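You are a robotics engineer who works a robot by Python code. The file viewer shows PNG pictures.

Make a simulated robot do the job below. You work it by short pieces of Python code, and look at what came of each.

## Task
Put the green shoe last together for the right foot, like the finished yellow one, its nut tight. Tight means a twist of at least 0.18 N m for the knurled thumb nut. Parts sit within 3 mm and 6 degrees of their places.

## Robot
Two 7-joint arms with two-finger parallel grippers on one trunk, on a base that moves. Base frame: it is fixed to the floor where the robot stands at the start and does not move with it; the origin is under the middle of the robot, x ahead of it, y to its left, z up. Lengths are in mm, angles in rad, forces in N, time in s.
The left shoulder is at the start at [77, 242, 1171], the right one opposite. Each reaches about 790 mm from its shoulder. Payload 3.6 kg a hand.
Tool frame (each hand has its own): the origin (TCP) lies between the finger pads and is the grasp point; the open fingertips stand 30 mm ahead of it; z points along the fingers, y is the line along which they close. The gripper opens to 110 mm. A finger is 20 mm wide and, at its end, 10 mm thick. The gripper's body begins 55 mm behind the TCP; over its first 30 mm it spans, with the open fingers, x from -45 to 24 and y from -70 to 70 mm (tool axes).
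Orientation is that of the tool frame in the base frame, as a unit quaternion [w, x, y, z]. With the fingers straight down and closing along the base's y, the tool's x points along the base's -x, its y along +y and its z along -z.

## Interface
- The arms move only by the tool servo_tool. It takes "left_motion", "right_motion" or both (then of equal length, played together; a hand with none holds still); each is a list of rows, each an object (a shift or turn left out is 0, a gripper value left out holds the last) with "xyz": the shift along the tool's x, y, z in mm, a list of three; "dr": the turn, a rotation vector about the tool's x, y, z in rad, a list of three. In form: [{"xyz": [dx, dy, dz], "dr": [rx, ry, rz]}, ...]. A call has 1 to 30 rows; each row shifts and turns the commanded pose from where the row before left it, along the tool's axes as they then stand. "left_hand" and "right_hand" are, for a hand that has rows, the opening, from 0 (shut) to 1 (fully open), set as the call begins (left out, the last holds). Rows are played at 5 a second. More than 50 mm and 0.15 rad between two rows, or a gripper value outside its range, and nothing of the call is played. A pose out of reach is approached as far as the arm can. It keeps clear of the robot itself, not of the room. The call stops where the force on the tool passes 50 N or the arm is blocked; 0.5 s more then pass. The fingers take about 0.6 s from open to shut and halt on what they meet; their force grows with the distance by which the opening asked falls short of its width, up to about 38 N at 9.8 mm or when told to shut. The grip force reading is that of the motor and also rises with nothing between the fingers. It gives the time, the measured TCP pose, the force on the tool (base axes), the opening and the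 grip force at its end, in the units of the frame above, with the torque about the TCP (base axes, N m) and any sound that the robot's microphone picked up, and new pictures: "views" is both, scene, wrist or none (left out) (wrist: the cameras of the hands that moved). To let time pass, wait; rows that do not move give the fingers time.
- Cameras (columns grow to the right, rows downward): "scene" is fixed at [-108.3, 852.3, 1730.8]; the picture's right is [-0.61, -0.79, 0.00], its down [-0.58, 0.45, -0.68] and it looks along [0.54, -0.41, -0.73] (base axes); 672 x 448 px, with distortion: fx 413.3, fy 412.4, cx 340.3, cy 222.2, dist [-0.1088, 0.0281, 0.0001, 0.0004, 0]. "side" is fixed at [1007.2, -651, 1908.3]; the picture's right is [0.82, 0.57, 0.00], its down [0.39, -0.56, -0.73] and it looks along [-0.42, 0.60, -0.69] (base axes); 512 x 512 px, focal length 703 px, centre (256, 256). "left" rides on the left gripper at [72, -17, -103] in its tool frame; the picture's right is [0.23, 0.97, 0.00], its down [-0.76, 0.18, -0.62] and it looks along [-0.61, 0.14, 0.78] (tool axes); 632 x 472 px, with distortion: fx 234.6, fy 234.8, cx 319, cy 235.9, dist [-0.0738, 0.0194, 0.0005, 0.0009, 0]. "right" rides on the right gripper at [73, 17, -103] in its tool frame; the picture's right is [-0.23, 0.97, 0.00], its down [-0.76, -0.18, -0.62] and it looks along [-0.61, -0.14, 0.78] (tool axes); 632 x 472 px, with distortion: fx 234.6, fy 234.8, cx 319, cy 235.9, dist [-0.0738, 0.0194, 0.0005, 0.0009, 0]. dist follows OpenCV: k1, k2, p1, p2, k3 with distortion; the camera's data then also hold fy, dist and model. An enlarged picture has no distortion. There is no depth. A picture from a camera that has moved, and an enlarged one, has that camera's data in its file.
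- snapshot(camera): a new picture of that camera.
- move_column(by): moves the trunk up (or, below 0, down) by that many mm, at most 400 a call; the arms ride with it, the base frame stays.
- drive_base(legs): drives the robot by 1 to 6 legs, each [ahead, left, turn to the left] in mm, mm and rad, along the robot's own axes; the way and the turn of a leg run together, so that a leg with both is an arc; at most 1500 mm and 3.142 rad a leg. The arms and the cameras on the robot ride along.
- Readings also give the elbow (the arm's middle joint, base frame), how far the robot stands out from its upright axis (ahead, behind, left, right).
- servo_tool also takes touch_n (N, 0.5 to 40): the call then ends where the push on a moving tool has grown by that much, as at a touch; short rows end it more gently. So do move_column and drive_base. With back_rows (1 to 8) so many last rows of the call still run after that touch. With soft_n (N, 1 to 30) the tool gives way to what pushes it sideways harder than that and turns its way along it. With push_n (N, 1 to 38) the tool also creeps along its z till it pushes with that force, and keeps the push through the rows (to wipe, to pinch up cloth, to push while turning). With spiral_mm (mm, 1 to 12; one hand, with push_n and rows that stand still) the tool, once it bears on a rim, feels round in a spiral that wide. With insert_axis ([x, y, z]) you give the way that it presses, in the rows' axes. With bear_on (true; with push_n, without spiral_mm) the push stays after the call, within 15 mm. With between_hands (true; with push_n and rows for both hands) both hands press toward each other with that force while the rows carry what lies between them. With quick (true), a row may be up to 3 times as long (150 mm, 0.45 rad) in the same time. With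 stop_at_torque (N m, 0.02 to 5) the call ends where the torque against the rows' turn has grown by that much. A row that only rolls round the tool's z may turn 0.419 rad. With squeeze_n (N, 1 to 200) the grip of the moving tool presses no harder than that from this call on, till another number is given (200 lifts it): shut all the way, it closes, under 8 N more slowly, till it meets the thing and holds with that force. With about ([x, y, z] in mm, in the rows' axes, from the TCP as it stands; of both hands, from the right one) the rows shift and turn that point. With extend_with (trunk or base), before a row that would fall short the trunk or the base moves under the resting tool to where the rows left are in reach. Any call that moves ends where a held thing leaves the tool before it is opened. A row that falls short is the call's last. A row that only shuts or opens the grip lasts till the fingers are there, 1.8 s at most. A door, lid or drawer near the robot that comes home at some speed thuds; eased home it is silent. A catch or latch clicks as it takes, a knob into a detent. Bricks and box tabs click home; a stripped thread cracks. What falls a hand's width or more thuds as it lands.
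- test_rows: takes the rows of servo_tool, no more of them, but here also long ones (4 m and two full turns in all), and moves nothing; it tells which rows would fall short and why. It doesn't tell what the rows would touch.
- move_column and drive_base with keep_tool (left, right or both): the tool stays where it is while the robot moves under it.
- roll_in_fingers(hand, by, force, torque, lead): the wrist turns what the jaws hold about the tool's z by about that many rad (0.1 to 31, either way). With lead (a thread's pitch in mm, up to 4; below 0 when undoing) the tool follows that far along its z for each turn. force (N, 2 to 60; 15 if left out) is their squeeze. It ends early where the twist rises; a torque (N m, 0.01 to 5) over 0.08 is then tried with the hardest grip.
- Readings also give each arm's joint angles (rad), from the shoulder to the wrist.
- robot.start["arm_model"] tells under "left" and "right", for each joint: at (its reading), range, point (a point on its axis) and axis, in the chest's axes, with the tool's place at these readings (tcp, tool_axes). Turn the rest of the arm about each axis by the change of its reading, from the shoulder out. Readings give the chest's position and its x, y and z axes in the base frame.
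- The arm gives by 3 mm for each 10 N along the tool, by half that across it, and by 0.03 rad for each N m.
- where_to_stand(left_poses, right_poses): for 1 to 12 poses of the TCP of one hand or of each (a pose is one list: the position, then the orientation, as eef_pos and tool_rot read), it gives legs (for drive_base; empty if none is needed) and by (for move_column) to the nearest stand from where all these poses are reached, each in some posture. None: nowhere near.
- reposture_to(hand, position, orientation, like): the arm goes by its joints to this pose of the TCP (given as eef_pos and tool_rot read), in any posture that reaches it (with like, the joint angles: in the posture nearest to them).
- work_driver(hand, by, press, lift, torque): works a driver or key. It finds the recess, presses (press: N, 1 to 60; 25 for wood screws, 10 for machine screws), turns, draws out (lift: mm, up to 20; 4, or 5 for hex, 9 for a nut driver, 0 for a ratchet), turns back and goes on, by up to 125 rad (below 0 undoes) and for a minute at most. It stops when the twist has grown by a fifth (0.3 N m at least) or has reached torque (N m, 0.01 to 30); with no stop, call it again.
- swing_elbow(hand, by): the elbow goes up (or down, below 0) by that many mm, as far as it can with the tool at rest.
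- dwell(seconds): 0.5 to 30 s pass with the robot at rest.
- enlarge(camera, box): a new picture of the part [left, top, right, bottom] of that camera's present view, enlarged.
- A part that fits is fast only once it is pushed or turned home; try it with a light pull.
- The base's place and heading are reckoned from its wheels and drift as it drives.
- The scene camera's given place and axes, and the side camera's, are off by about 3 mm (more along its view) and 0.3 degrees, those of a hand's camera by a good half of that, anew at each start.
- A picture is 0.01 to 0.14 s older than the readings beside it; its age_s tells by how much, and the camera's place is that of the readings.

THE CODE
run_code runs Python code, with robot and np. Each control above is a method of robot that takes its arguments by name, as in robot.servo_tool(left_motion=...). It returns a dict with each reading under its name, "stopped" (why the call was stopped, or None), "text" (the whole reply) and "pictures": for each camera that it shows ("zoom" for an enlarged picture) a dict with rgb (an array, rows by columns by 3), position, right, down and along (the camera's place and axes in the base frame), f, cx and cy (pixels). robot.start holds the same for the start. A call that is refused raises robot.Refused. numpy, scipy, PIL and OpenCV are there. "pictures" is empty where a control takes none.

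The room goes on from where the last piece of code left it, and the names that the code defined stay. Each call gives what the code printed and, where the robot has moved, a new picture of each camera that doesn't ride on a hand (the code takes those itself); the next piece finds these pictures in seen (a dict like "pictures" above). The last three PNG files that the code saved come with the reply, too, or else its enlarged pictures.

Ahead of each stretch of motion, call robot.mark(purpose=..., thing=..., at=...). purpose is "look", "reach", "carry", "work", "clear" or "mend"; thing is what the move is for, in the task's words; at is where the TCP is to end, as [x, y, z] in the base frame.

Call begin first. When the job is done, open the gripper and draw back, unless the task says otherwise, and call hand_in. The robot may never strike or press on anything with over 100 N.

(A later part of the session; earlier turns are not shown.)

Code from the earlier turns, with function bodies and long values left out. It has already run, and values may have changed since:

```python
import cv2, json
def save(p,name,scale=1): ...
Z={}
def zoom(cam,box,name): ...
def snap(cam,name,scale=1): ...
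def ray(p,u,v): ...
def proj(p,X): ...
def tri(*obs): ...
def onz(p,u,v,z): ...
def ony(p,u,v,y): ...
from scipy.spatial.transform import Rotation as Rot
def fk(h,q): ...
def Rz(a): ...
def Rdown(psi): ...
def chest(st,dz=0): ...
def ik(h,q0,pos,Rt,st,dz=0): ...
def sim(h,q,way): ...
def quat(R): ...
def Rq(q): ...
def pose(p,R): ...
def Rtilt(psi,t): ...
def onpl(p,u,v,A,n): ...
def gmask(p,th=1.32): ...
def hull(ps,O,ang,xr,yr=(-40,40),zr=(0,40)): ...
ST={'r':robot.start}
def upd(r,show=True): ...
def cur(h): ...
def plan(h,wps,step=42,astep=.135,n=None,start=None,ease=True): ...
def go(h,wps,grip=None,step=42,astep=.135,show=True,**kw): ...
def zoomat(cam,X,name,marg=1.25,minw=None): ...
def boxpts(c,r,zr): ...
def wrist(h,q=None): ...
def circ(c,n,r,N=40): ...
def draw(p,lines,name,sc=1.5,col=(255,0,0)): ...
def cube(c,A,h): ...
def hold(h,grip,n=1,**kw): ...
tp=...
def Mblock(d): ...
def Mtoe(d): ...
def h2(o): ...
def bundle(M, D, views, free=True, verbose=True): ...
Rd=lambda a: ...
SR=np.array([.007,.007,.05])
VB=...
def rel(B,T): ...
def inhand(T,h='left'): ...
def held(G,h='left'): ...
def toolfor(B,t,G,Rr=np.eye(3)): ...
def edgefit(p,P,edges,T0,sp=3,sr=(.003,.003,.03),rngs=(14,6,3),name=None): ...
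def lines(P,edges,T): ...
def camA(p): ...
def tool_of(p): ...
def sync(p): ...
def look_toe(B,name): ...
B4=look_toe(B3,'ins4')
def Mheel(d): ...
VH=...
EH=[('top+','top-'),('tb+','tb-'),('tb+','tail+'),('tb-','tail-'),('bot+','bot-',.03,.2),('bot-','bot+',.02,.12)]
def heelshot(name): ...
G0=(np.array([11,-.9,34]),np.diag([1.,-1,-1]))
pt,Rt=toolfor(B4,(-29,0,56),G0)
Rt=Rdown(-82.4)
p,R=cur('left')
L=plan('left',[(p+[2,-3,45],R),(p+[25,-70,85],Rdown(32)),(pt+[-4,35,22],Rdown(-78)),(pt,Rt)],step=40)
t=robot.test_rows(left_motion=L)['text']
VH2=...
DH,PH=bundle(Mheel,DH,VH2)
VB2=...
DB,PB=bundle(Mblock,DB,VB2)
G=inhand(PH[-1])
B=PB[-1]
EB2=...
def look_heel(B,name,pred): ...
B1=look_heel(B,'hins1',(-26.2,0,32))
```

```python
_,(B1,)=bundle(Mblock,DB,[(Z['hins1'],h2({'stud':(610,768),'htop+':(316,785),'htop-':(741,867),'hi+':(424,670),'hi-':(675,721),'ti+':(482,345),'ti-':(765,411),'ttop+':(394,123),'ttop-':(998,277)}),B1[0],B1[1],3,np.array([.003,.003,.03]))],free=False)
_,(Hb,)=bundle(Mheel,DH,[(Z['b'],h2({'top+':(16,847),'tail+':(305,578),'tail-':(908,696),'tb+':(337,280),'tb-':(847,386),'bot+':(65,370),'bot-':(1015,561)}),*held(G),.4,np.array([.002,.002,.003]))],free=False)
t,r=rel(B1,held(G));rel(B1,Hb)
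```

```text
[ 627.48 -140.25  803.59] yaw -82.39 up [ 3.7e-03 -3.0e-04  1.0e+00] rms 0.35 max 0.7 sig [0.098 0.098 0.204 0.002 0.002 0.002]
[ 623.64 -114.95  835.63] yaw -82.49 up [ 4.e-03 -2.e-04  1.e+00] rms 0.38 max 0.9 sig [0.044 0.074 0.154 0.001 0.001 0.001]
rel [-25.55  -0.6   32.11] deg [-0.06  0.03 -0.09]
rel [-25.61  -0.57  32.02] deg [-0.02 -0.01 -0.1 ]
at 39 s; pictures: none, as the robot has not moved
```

```python
def track(pn,po,obs,Tn,To,P,w=14,sr=25):
    # carry hand-picked corners from an old picture to a new one by patch matching
    out={};a=cv2.cvtColor(po['rgb'],cv2.COLOR_RGB2GRAY).astype(np.float32);b=cv2.cvtColor(pn['rgb'],cv2.COLOR_RGB2GRAY).astype(np.float32)
    for k,uv in obs.items():
        Q=np.array(P[k],float)+np.array([[0,0,0],[1,0,0],[0,1,0]]);uo=proj(po,Q@To[1].T+To[0]);un=proj(pn,Q@Tn[1].T+Tn[0])
        A=(uo[1:]-uo[0]).T@np.linalg.inv((un[1:]-un[0]).T)/4
        M=np.c_[A,np.array(uv)-A@[4*w,4*w]];tm=cv2.warpAffine(a,M,(8*w+1,8*w+1),flags=cv2.INTER_CUBIC|cv2.WARP_INVERSE_MAP)
        W=w+sr;M=np.c_[np.eye(2)/4,un[0]-W];im=cv2.warpAffine(b,M,(8*W+1,8*W+1),flags=cv2.INTER_CUBIC|cv2.WARP_INVERSE_MAP,borderMode=cv2.BORDER_REPLICATE)
        _,mx,_,loc=cv2.minMaxLoc(cv2.matchTemplate(im,tm,cv2.TM_CCOEFF_NORMED))
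        if mx>.9: out[k]=tuple(un[0]+np.array(loc)/4-sr)
    return out
OB1=h2({'stud':(610,768),'htop+':(316,785),'htop-':(741,867),'hi+':(424,670),'ti+':(482,345),'ti-':(765,411),'ttop+':(394,123),'ttop-':(998,277)});BH1=B1
def look_heel(B,name,pred):
    c=zoomat('left',boxpts(B[0],28,(841,843)),name,1.0);sync(c)
    B0=(held(G)[0]-B[1]@np.array(pred),B[1])
    o=track(c,Z['hins1'],OB1,B0,BH1,Mblock(DB),w=8,sr=16);o.pop('stud',None);o.update(track(c,Z['hins1'],{'stud':OB1['stud']},B0,BH1,Mblock(DB),w=20,sr=25));print(list(o))
    _,(B,)=bundle(Mblock,DB,[(c,o,*B0,3,np.array([.003,.003,.03]))],free=False)
    rel(B,held(G));draw(c,lines(Mblock(DB),EB2,B)+lines(Mheel(DH),EH,held(G)),name+'.png',1.5)
    z=zoomat('left',tp('left',[[x,y,z] for x in(10,30) for y in(-20,18) for z in(0,24)]),'b',1.0);save(z,'b.png',1.5)
    return B
go('left',[toolfor(B1,(-24.95,-.2,27.4),G)],step=3)
B2=look_heel(B1,'hins2',(-25.1,0,27.4))
```

```text
stopped: None t 40.0
left [621.4, -104.9, 863.5] psi -83.51 z [-0.003   0.0027 -1.    ] F [0.4, -0.2, 0.0] T [0.0, -0.02, 0.0] open 42.1 grip 38.1 q [1.07, 0.086, -1.103, 1.524, 1.751, -2.363, -2.293] elb [554.8, 171.0, 988.8]
{"left joints allow a turn about the tool's z of": [0.698, -5.411]}
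['ti+', 'ti-', 'ttop+', 'ttop-', 'stud']
[ 626.89 -138.7   803.33] yaw -82.47 up [ 3.4e-03 -4.0e-04  1.0e+00] rms 0.30 max 0.6 sig [0.137 0.114 0.317 0.003 0.002 0.003]
rel [-24.44   0.83  26.96] deg [ 0.04  0.05 -0.1 ]
at 40 s; pictures: scene, side, hins2.png, b.png
```

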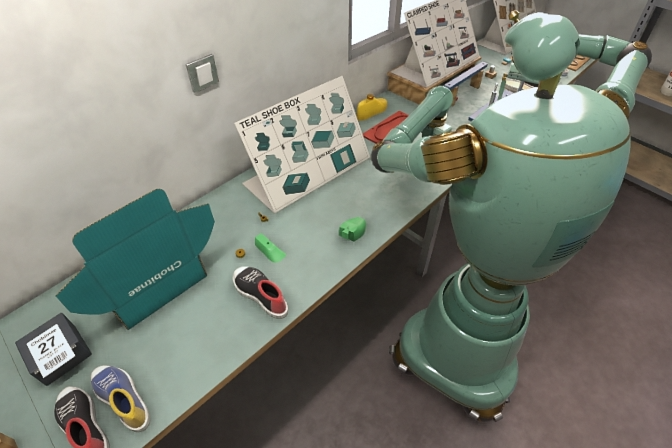

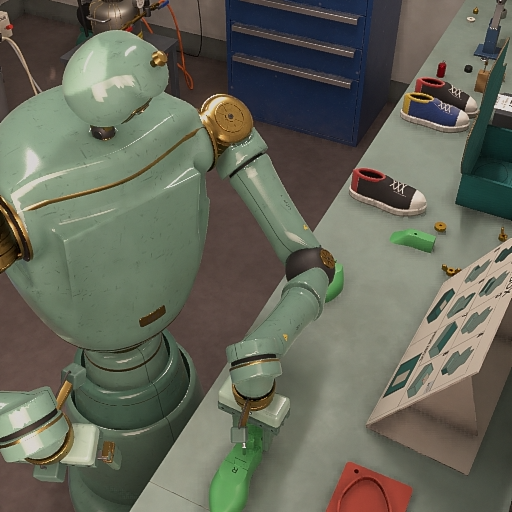

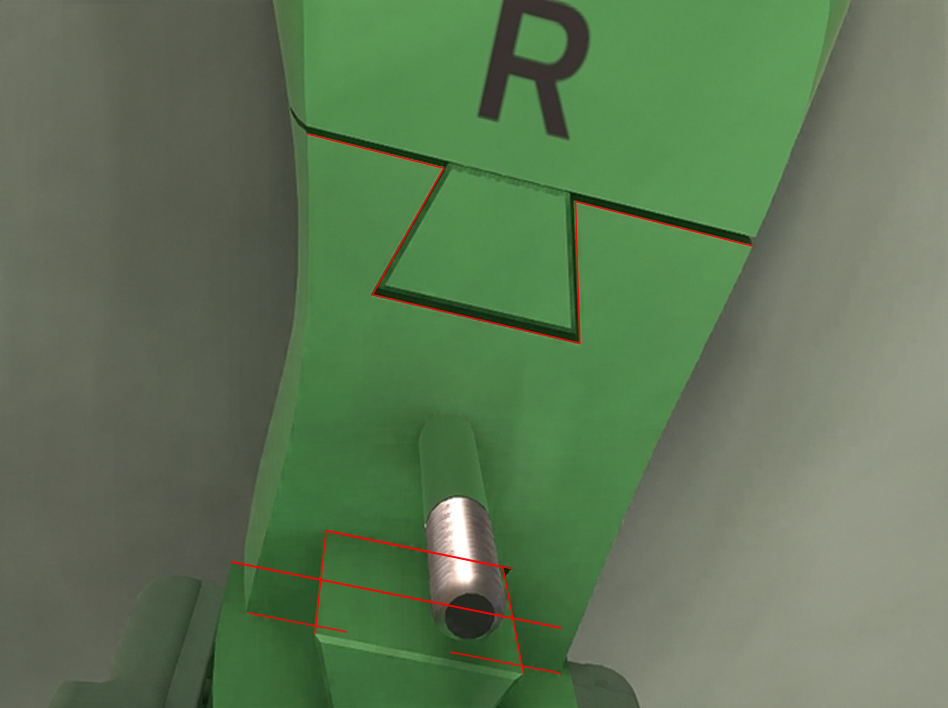

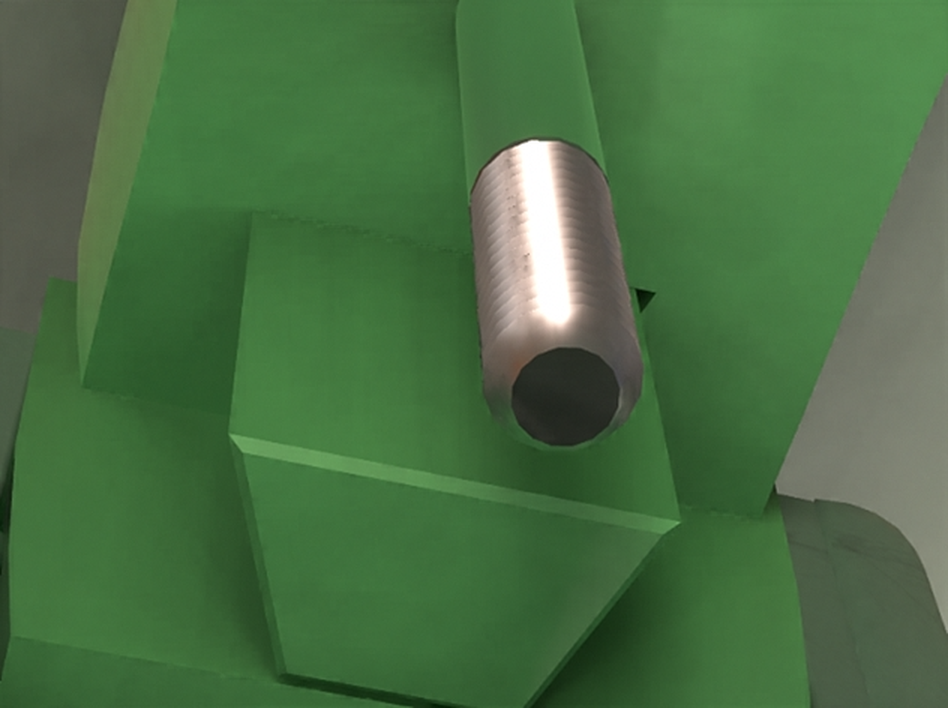

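```python
go('left',[toolfor(B2,(-24.95,0.1,26.8),G)],step=3)
B3=look_heel(B2,'hins3',(-25.1,0,26.8))
```

```text
stopped: None t 40.5
left [621.5, -104.4, 863.0] psi -83.51 z [-0.003   0.0027 -1.    ] F [-0.4, 0.9, -1.0] T [-0.03, -0.02, 0.03] open 42.1 grip 38.0 q [1.07, 0.089, -1.103, 1.529, 1.752, -2.363, -2.288] elb [558.5, 172.0, 990.8]
{"left joints allow a turn about the tool's z of": [0.698, -5.411]}
['ti+', 'ti-', 'ttop+', 'ttop-', 'stud']
[ 626.12 -139.29  804.69] yaw -82.51 up [ 4.4e-03 -9.0e-04  1.0e+00] rms 0.33 max 0.8 sig [0.135 0.112 0.313 0.003 0.002 0.003]
rel [-24.81   0.3   27.36] deg [ 0.04  0.07 -0.  ]
at 41 s; pictures: scene, side, hins3.png, b.png
```

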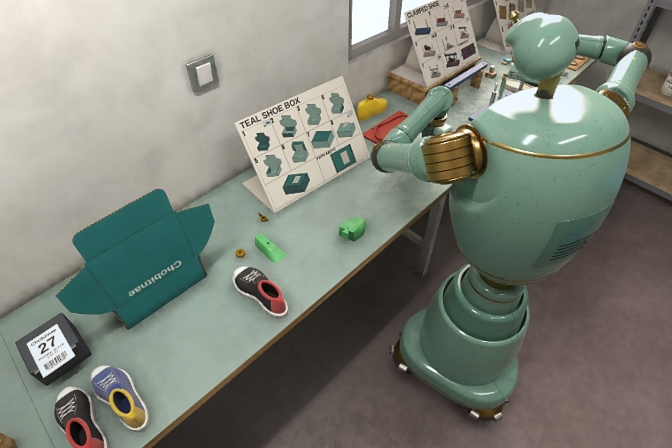

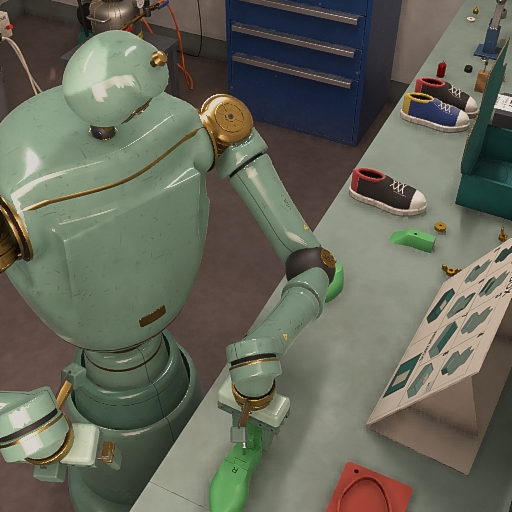

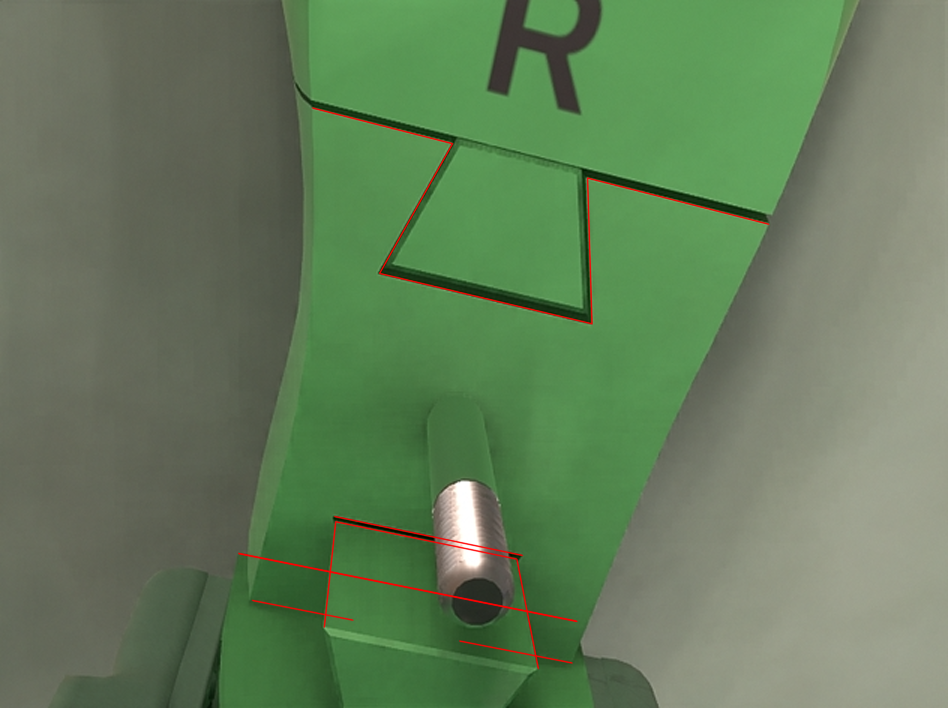

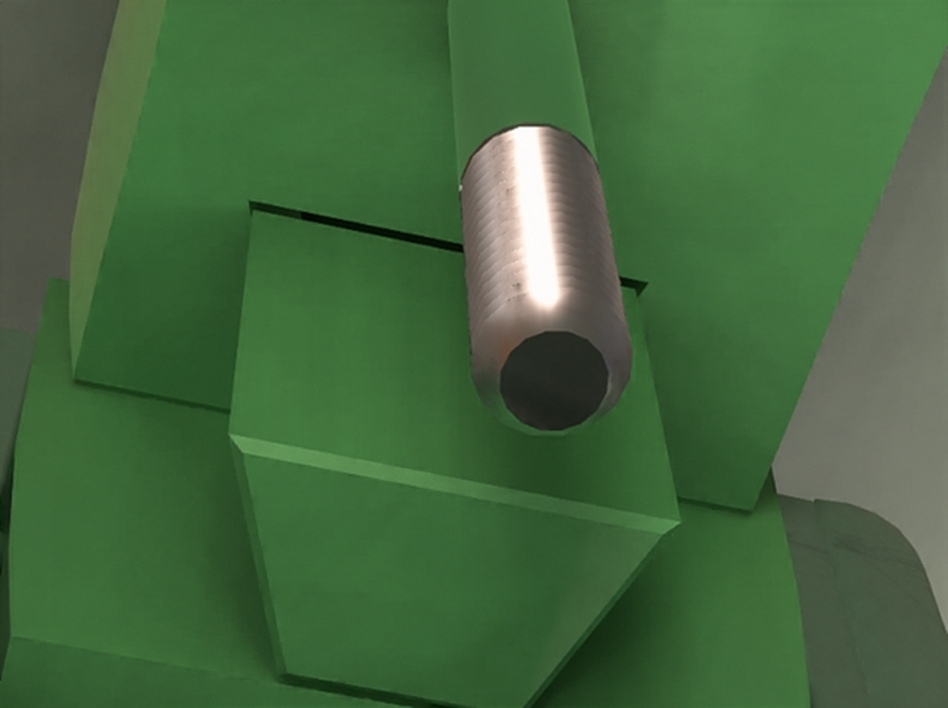

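```python
L=plan('left',[toolfor(B3,(-25.15,-.05,26.2),G)],n=1)+plan('left',[toolfor(B3,(-25.15,-.05,-2.5),G)],step=3.5,start=toolfor(B3,(-25.15,-.05,26.2),G))
upd(robot.servo_tool(left_motion=L,touch_n=5))
c=zoomat('left',boxpts(B3[0],30,(841,843)),'hins4',1.0);sync(c);rel(B3,held(G))
```

```text
stopped: stopped in row 11 (left hand): the force on the tool changed by as much as was asked; the commanded pose now lies on the row's line, as far along as the tool got t 43.4
left [619.9, -103.3, 837.0] psi -83.10 z [-0.0053 -0.006  -1.    ] F [0.8, -0.5, -0.8] T [-0.02, 0.0, 0.02] open 42.1 grip 37.4 q [0.997, 0.077, -1.079, 1.499, 1.628, -2.307, -2.374] elb [544.7, 172.0, 972.2]
{"left joints allow a turn about the tool's z of": [0.524, -5.411], 'stopped in row 11 (left hand)': "the force on the tool changed by as much as was asked; the commanded pose now lies on the row's line, as far along as the tool got"}
rel [-25.23   0.47  -1.28] deg [ 0.08 -0.42  0.44]
at 43 s; pictures: scene, side, hins4.png
```

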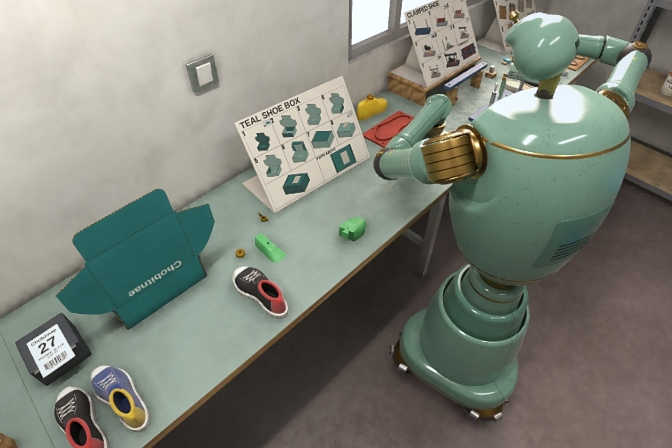

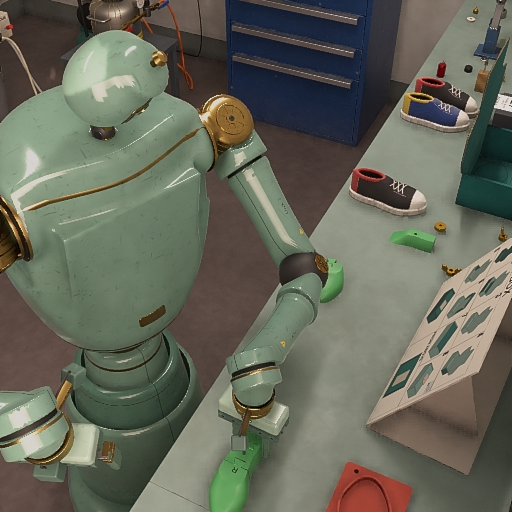

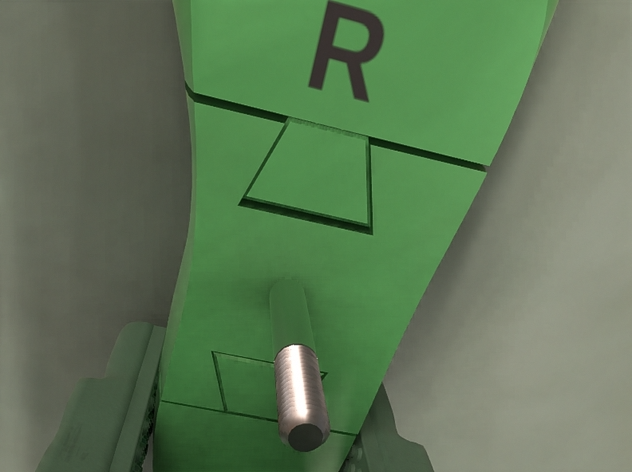

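```python
TP0=(np.array([616.7,555.3,803.3]),Rd(190));gt=TP0[0]+TP0[1]@[-6,-1.5,32.5]
p,R=cur('left')
L=plan('left',[(p+[0,0,50],R),(p+[-3,30,95],Rdown(-78)),((605,460,935),Rdown(0)),(gt+[0,0,65],Rdown(10)),(gt+[0,0,45],Rdown(10))],step=40)
t=robot.test_rows(left_motion=L)['text'];print(len(L),t)
if 'every row is in reach' in t:
    robot.mark(purpose='clear',thing='green heel part',at=[620,-103,890])
    hold('left',58,1)
    robot.mark(purpose='reach',thing='green top piece',at=gt.round(1).tolist())
    upd(robot.servo_tool(left_motion=L))
    c=zoomat('left',boxpts((613,555),50,(803,830)),'top_l2',.9);sync(c);save(c,'top_l2.png',2)
    zoom('side',[190,415,287,512],'last_side')
    zoom('side',[385,190,475,280],'b')
```

```text
21 every row is in reach
stopped: None t 43.9
left [619.5, -103.0, 836.5] psi -83.10 z [-0.0068 -0.0047 -1.    ] F [0.3, -0.3, 0.4] T [0.0, -0.01, -0.01] open 57.9 grip 0.0 q [0.995, 0.079, -1.079, 1.501, 1.628, -2.307, -2.374] elb [545.0, 173.1, 976.9]
{'left_mean force': [-0.1, 0.14, 0.17], 'right_mean force': [-0.24, 0.27, -0.41], "left joints allow a turn about the tool's z of": [0.524, -5.411]}
stopped: None t 49.3
left [624.2, 558.2, 879.7] psi 9.76 z [-2.e-03 -2.e-04 -1.e+00] F [0.5, 0.6, -0.3] T [-0.02, -0.05, -0.01] open 57.9 grip 0.1 q [0.806, 1.784, -1.197, 1.583, 2.1, -1.223, -2.602] elb [370.4, 536.4, 1209.0]
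{"left joints allow a turn about the tool's z of": [0.349, -6.283]}
at 49 s; pictures: scene, side, top_l2.png, last_side.png, b.png
```

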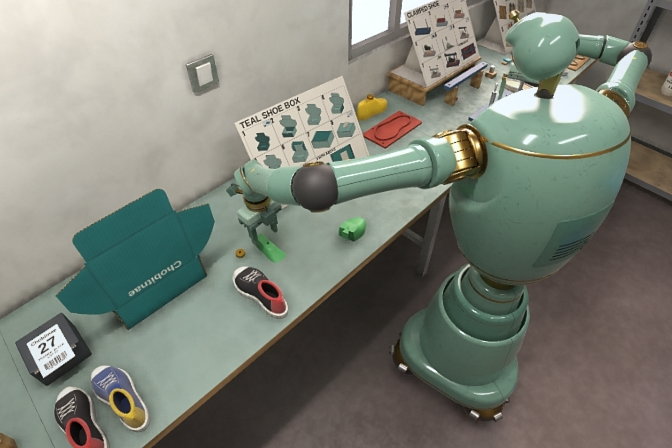

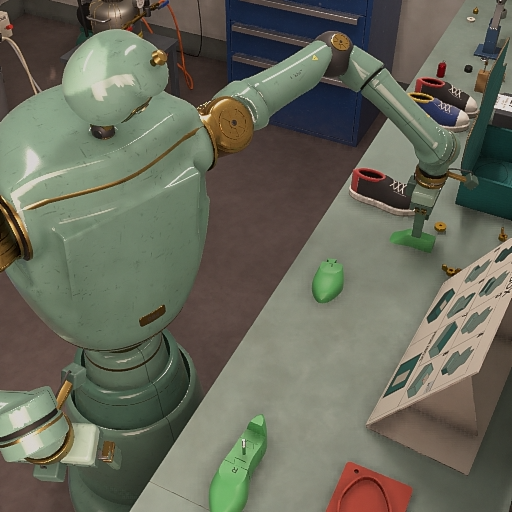

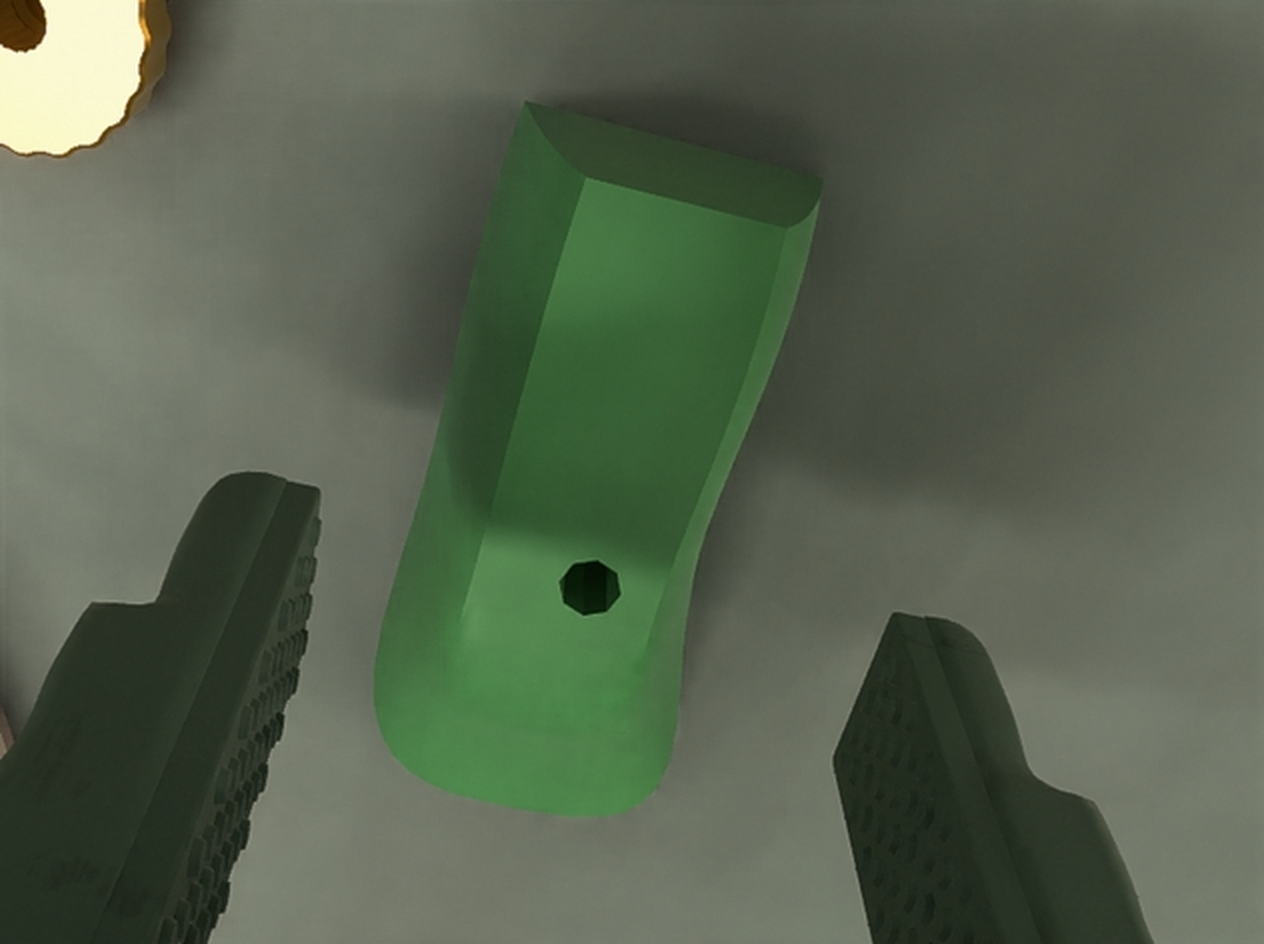

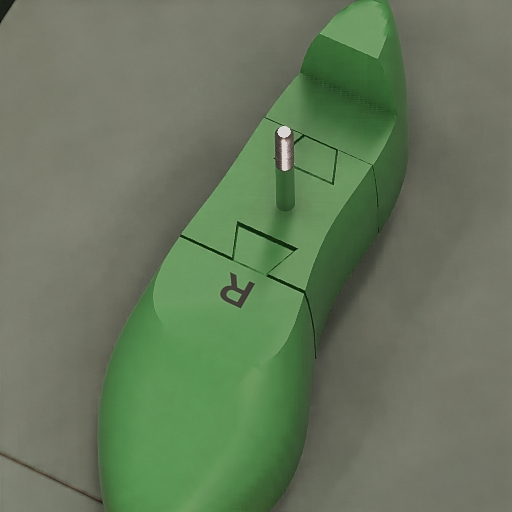

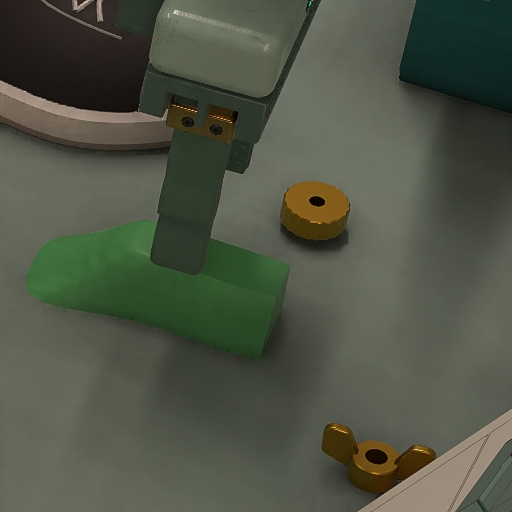

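```python
def Mtop(d):
    P={'hole':(0,0,d['H'])}
    for g in '+-': P['up'+g]=(d['xb'],d['u'+g],d['H']);P['bot'+g]=(d['xb'],d['b'+g],0)
    return P
DP={'H':27.7,'xb':-44.5,'u+':10.2,'u-':-10.9,'b+':17,'b-':-18}
OP=(616,557,803)
VP=[(Z['top_side'],{'hole':(261.5,186.5),'up-':(434,210),'up+':(415,257),'bot+':(390,350)},OP,Rd(190),4,SR),
(Z['top_scene'],{'hole':(410,172.5),'up-':(280,113),'up+':(338,73),'bot-':(275,190)},OP,Rd(190),4,SR),
(Z['top_l'],{'hole':(263.5,285),'up-':(283,405),'up+':(206,402)},OP,Rd(190),2,SR),
(Z['top_l2'],h2({'hole':(590,587.5),'up-':(586,178),'up+':(788,228),'bot-':(526,100),'bot+':(823,179)}),(616.7,555.3,803.3),Rd(190),np.array([3,3,1]),SR)]
DP,PP=bundle(Mtop,DP,VP)
zoomat('left',boxpts((647,632),18,(803,818)),'nut_l1',1.0)
gt=PP[-1][0]+PP[-1][1]@[-6,-1.5,32];print(gt,cur('left')[0])
go('left',[(gt+[0,0,20],Rdown(10)),(gt,Rdown(10))],step=18,grip=50)
def topshot(name):
    c=zoomat('left',tp('left',[[x,y,z] for x in(-12,41) for y in(-20,20) for z in(4,33)]),name,1.0);sync(c);save(c,name+'.png',2);return c
zoomat('left',boxpts((647,632),18,(803,818)),'nut_l2',1.0)
topshot('top_l3');
```

```text
[615.52 556.23 803.22] yaw -169.84 up [0.0014 0.0024 1.    ] rms 0.41 max 0.8 sig [0.875 2.72  2.473 0.007 0.006 0.009]
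[615.75 557.75 801.95] yaw -170.22 up [ 4.7e-03 -7.0e-04  1.0e+00] rms 0.29 max 0.4 sig [2.281 0.924 2.777 0.006 0.006 0.008]
[615.98 556.15 803.01] yaw -169.49 up [ 7.0e-04 -1.3e-03  1.0e+00] rms 0.28 max 0.5 sig [1.231 0.568 1.335 0.007 0.006 0.008]
[617.11 555.86 802.96] yaw -170.38 up [-0.0014  0.0015  1.    ] rms 0.24 max 0.5 sig [0.292 0.265 0.674 0.006 0.004 0.005]
{'H': 27.69, 'xb': -44.59, 'u+': 10.5, 'u-': -10.7, 'b+': 17.84, 'b-': -18.08}
[622.72962788 558.39348497 834.9628065 ] [623.66755943 556.98240726 879.28949129]
stopped: None t 50.5
left [623.7, 559.6, 835.7] psi 9.64 z [-0.0037 -0.0043 -1.    ] F [-0.5, 0.7, -0.7] T [-0.01, 0.04, -0.03] open 50.1 grip 0.0 q [0.771, 1.703, -1.257, 1.513, 2.051, -1.11, -2.649] elb [385.5, 536.5, 1189.4]
{"left joints allow a turn about the tool's z of": [0.349, -6.283]}
at 50 s; pictures: scene, side, nut_l1.png, nut_l2.png, top_l3.png
```

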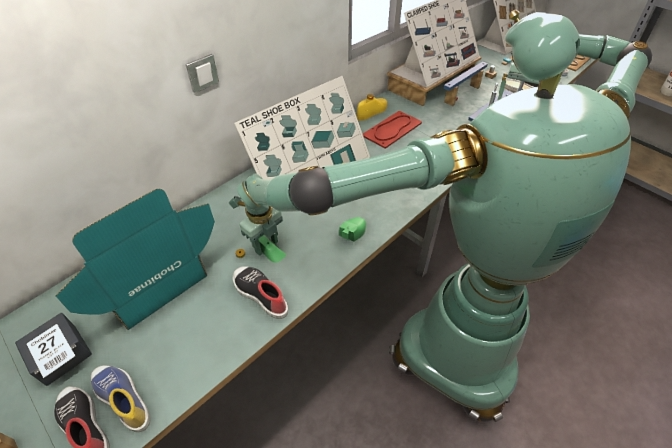

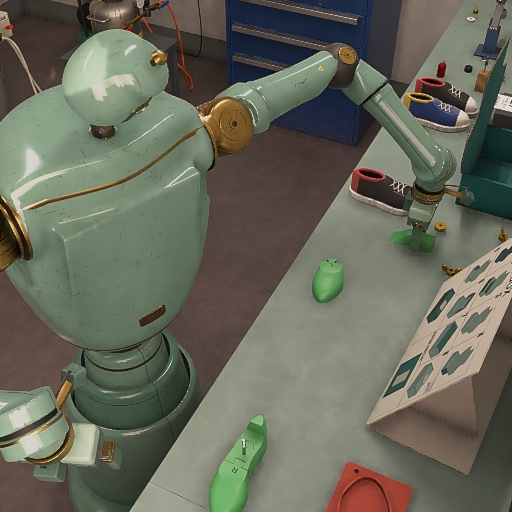

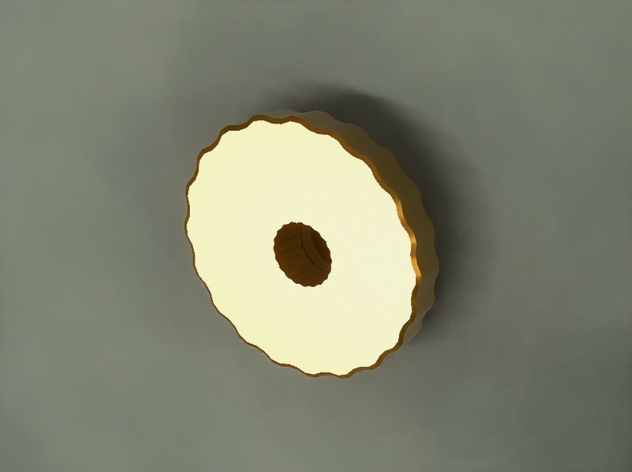

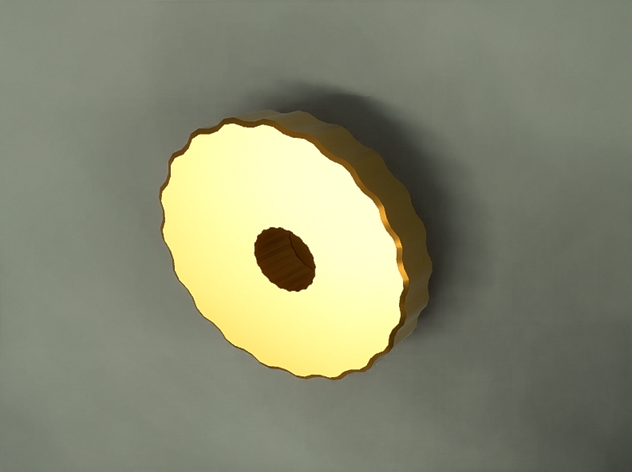

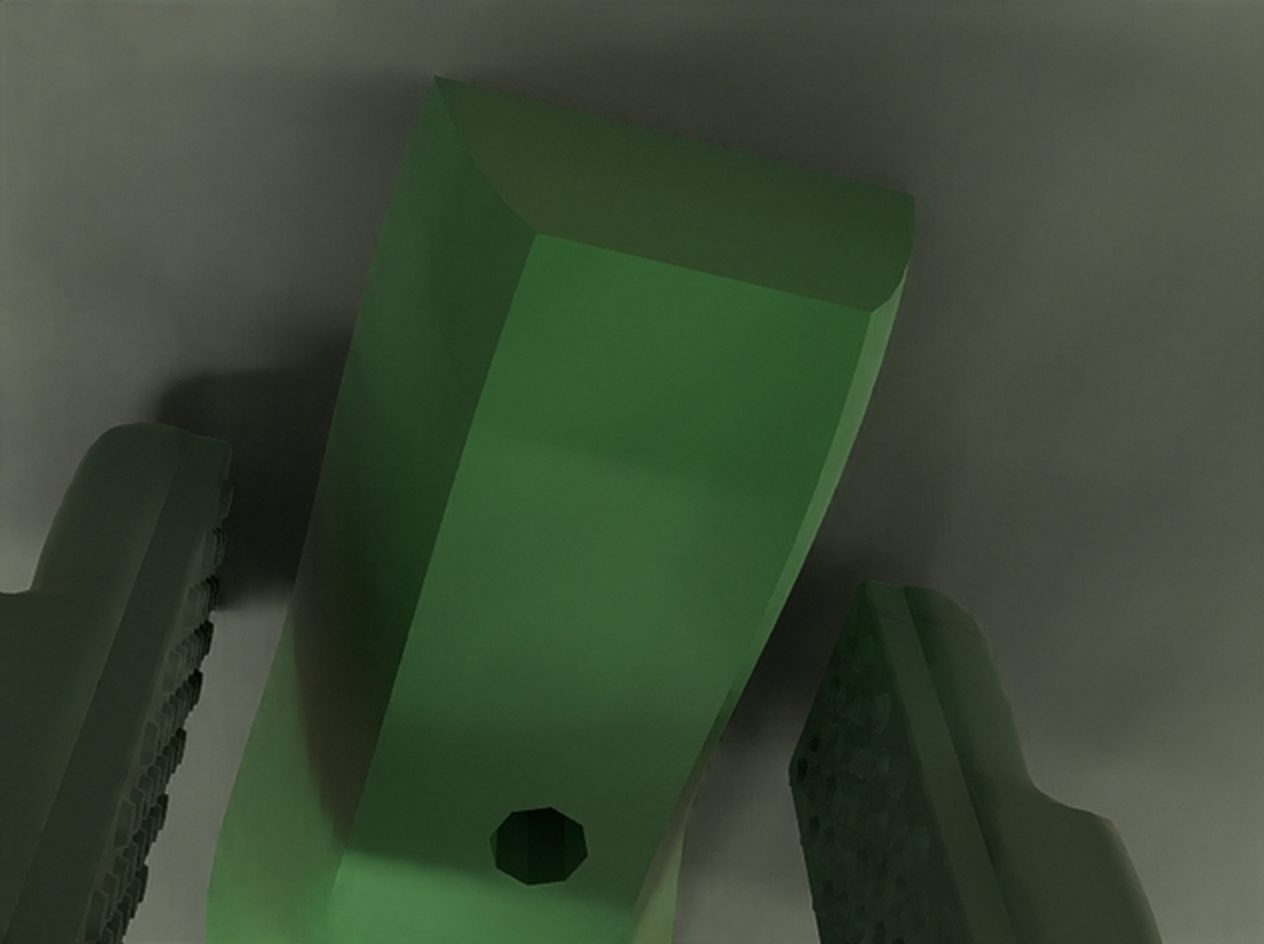

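```python
hold('left',0,1)
assert 25<ST['r']['left_opening']<42
topshot('top_h0')
BL=(np.array([626.2,-139.2,803.6]),Rd(-82.4))
G0=(np.array([-6,1.5,32.]),np.diag([-1.,1,-1]))
pt,Rt=toolfor(BL,(0,0,92),G0)
robot.mark(purpose='carry',thing='green top piece',at=toolfor(BL,(0,0,40),G0)[0].round(1).tolist())
p,R=cur('left')
L=plan('left',[(p+[-2,-5,35],R),(p+[-8,-100,85],Rdown(20)),(pt+[-4,45,14],Rdown(94)),(pt,Rt)],step=42)
t=robot.test_rows(left_motion=L)['text'];print(len(L),t)
if 'every row is in reach' in t:
    upd(robot.servo_tool(left_motion=L))
    topshot('top_h1')
    c=zoomat('left',np.array([[x,y,z] for x in(-72,-35) for y in(-20,20) for z in(40,68)])@BL[1].T+BL[0],'tins0',1.1);save(c,'tins0.png',2)
```

```text
stopped: None t 51.0
left [623.2, 559.8, 835.9] psi 9.64 z [ 0.0017  0.0042 -1.    ] F [-0.4, 0.6, 1.2] T [0.0, -0.03, 0.0] open 37.8 grip 37.7 q [0.77, 1.707, -1.258, 1.52, 2.04, -1.101, -2.646] elb [384.6, 537.7, 1190.9]
{'left_mean force': [0.31, 0.04, 0.16], 'right_mean force': [-0.23, -0.19, 0.22], "left joints allow a turn about the tool's z of": [0.349, -6.283]}
19 every row is in reach
stopped: None t 55.3
left [626.2, -133.3, 931.1] psi 97.54 z [ 4.0e-04 -5.6e-03 -1.0e+00] F [0.5, 0.2, -0.4] T [0.02, 0.03, -0.01] open 37.6 grip 38.4 q [1.412, 0.068, -1.33, 1.463, 1.977, -2.157, 0.888] elb [596.8, 151.6, 1080.6]
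{"left joints allow a turn about the tool's z of": [4.189, -2.967]}
at 55 s; pictures: scene, side, top_h0.png, top_h1.png, tins0.png
```

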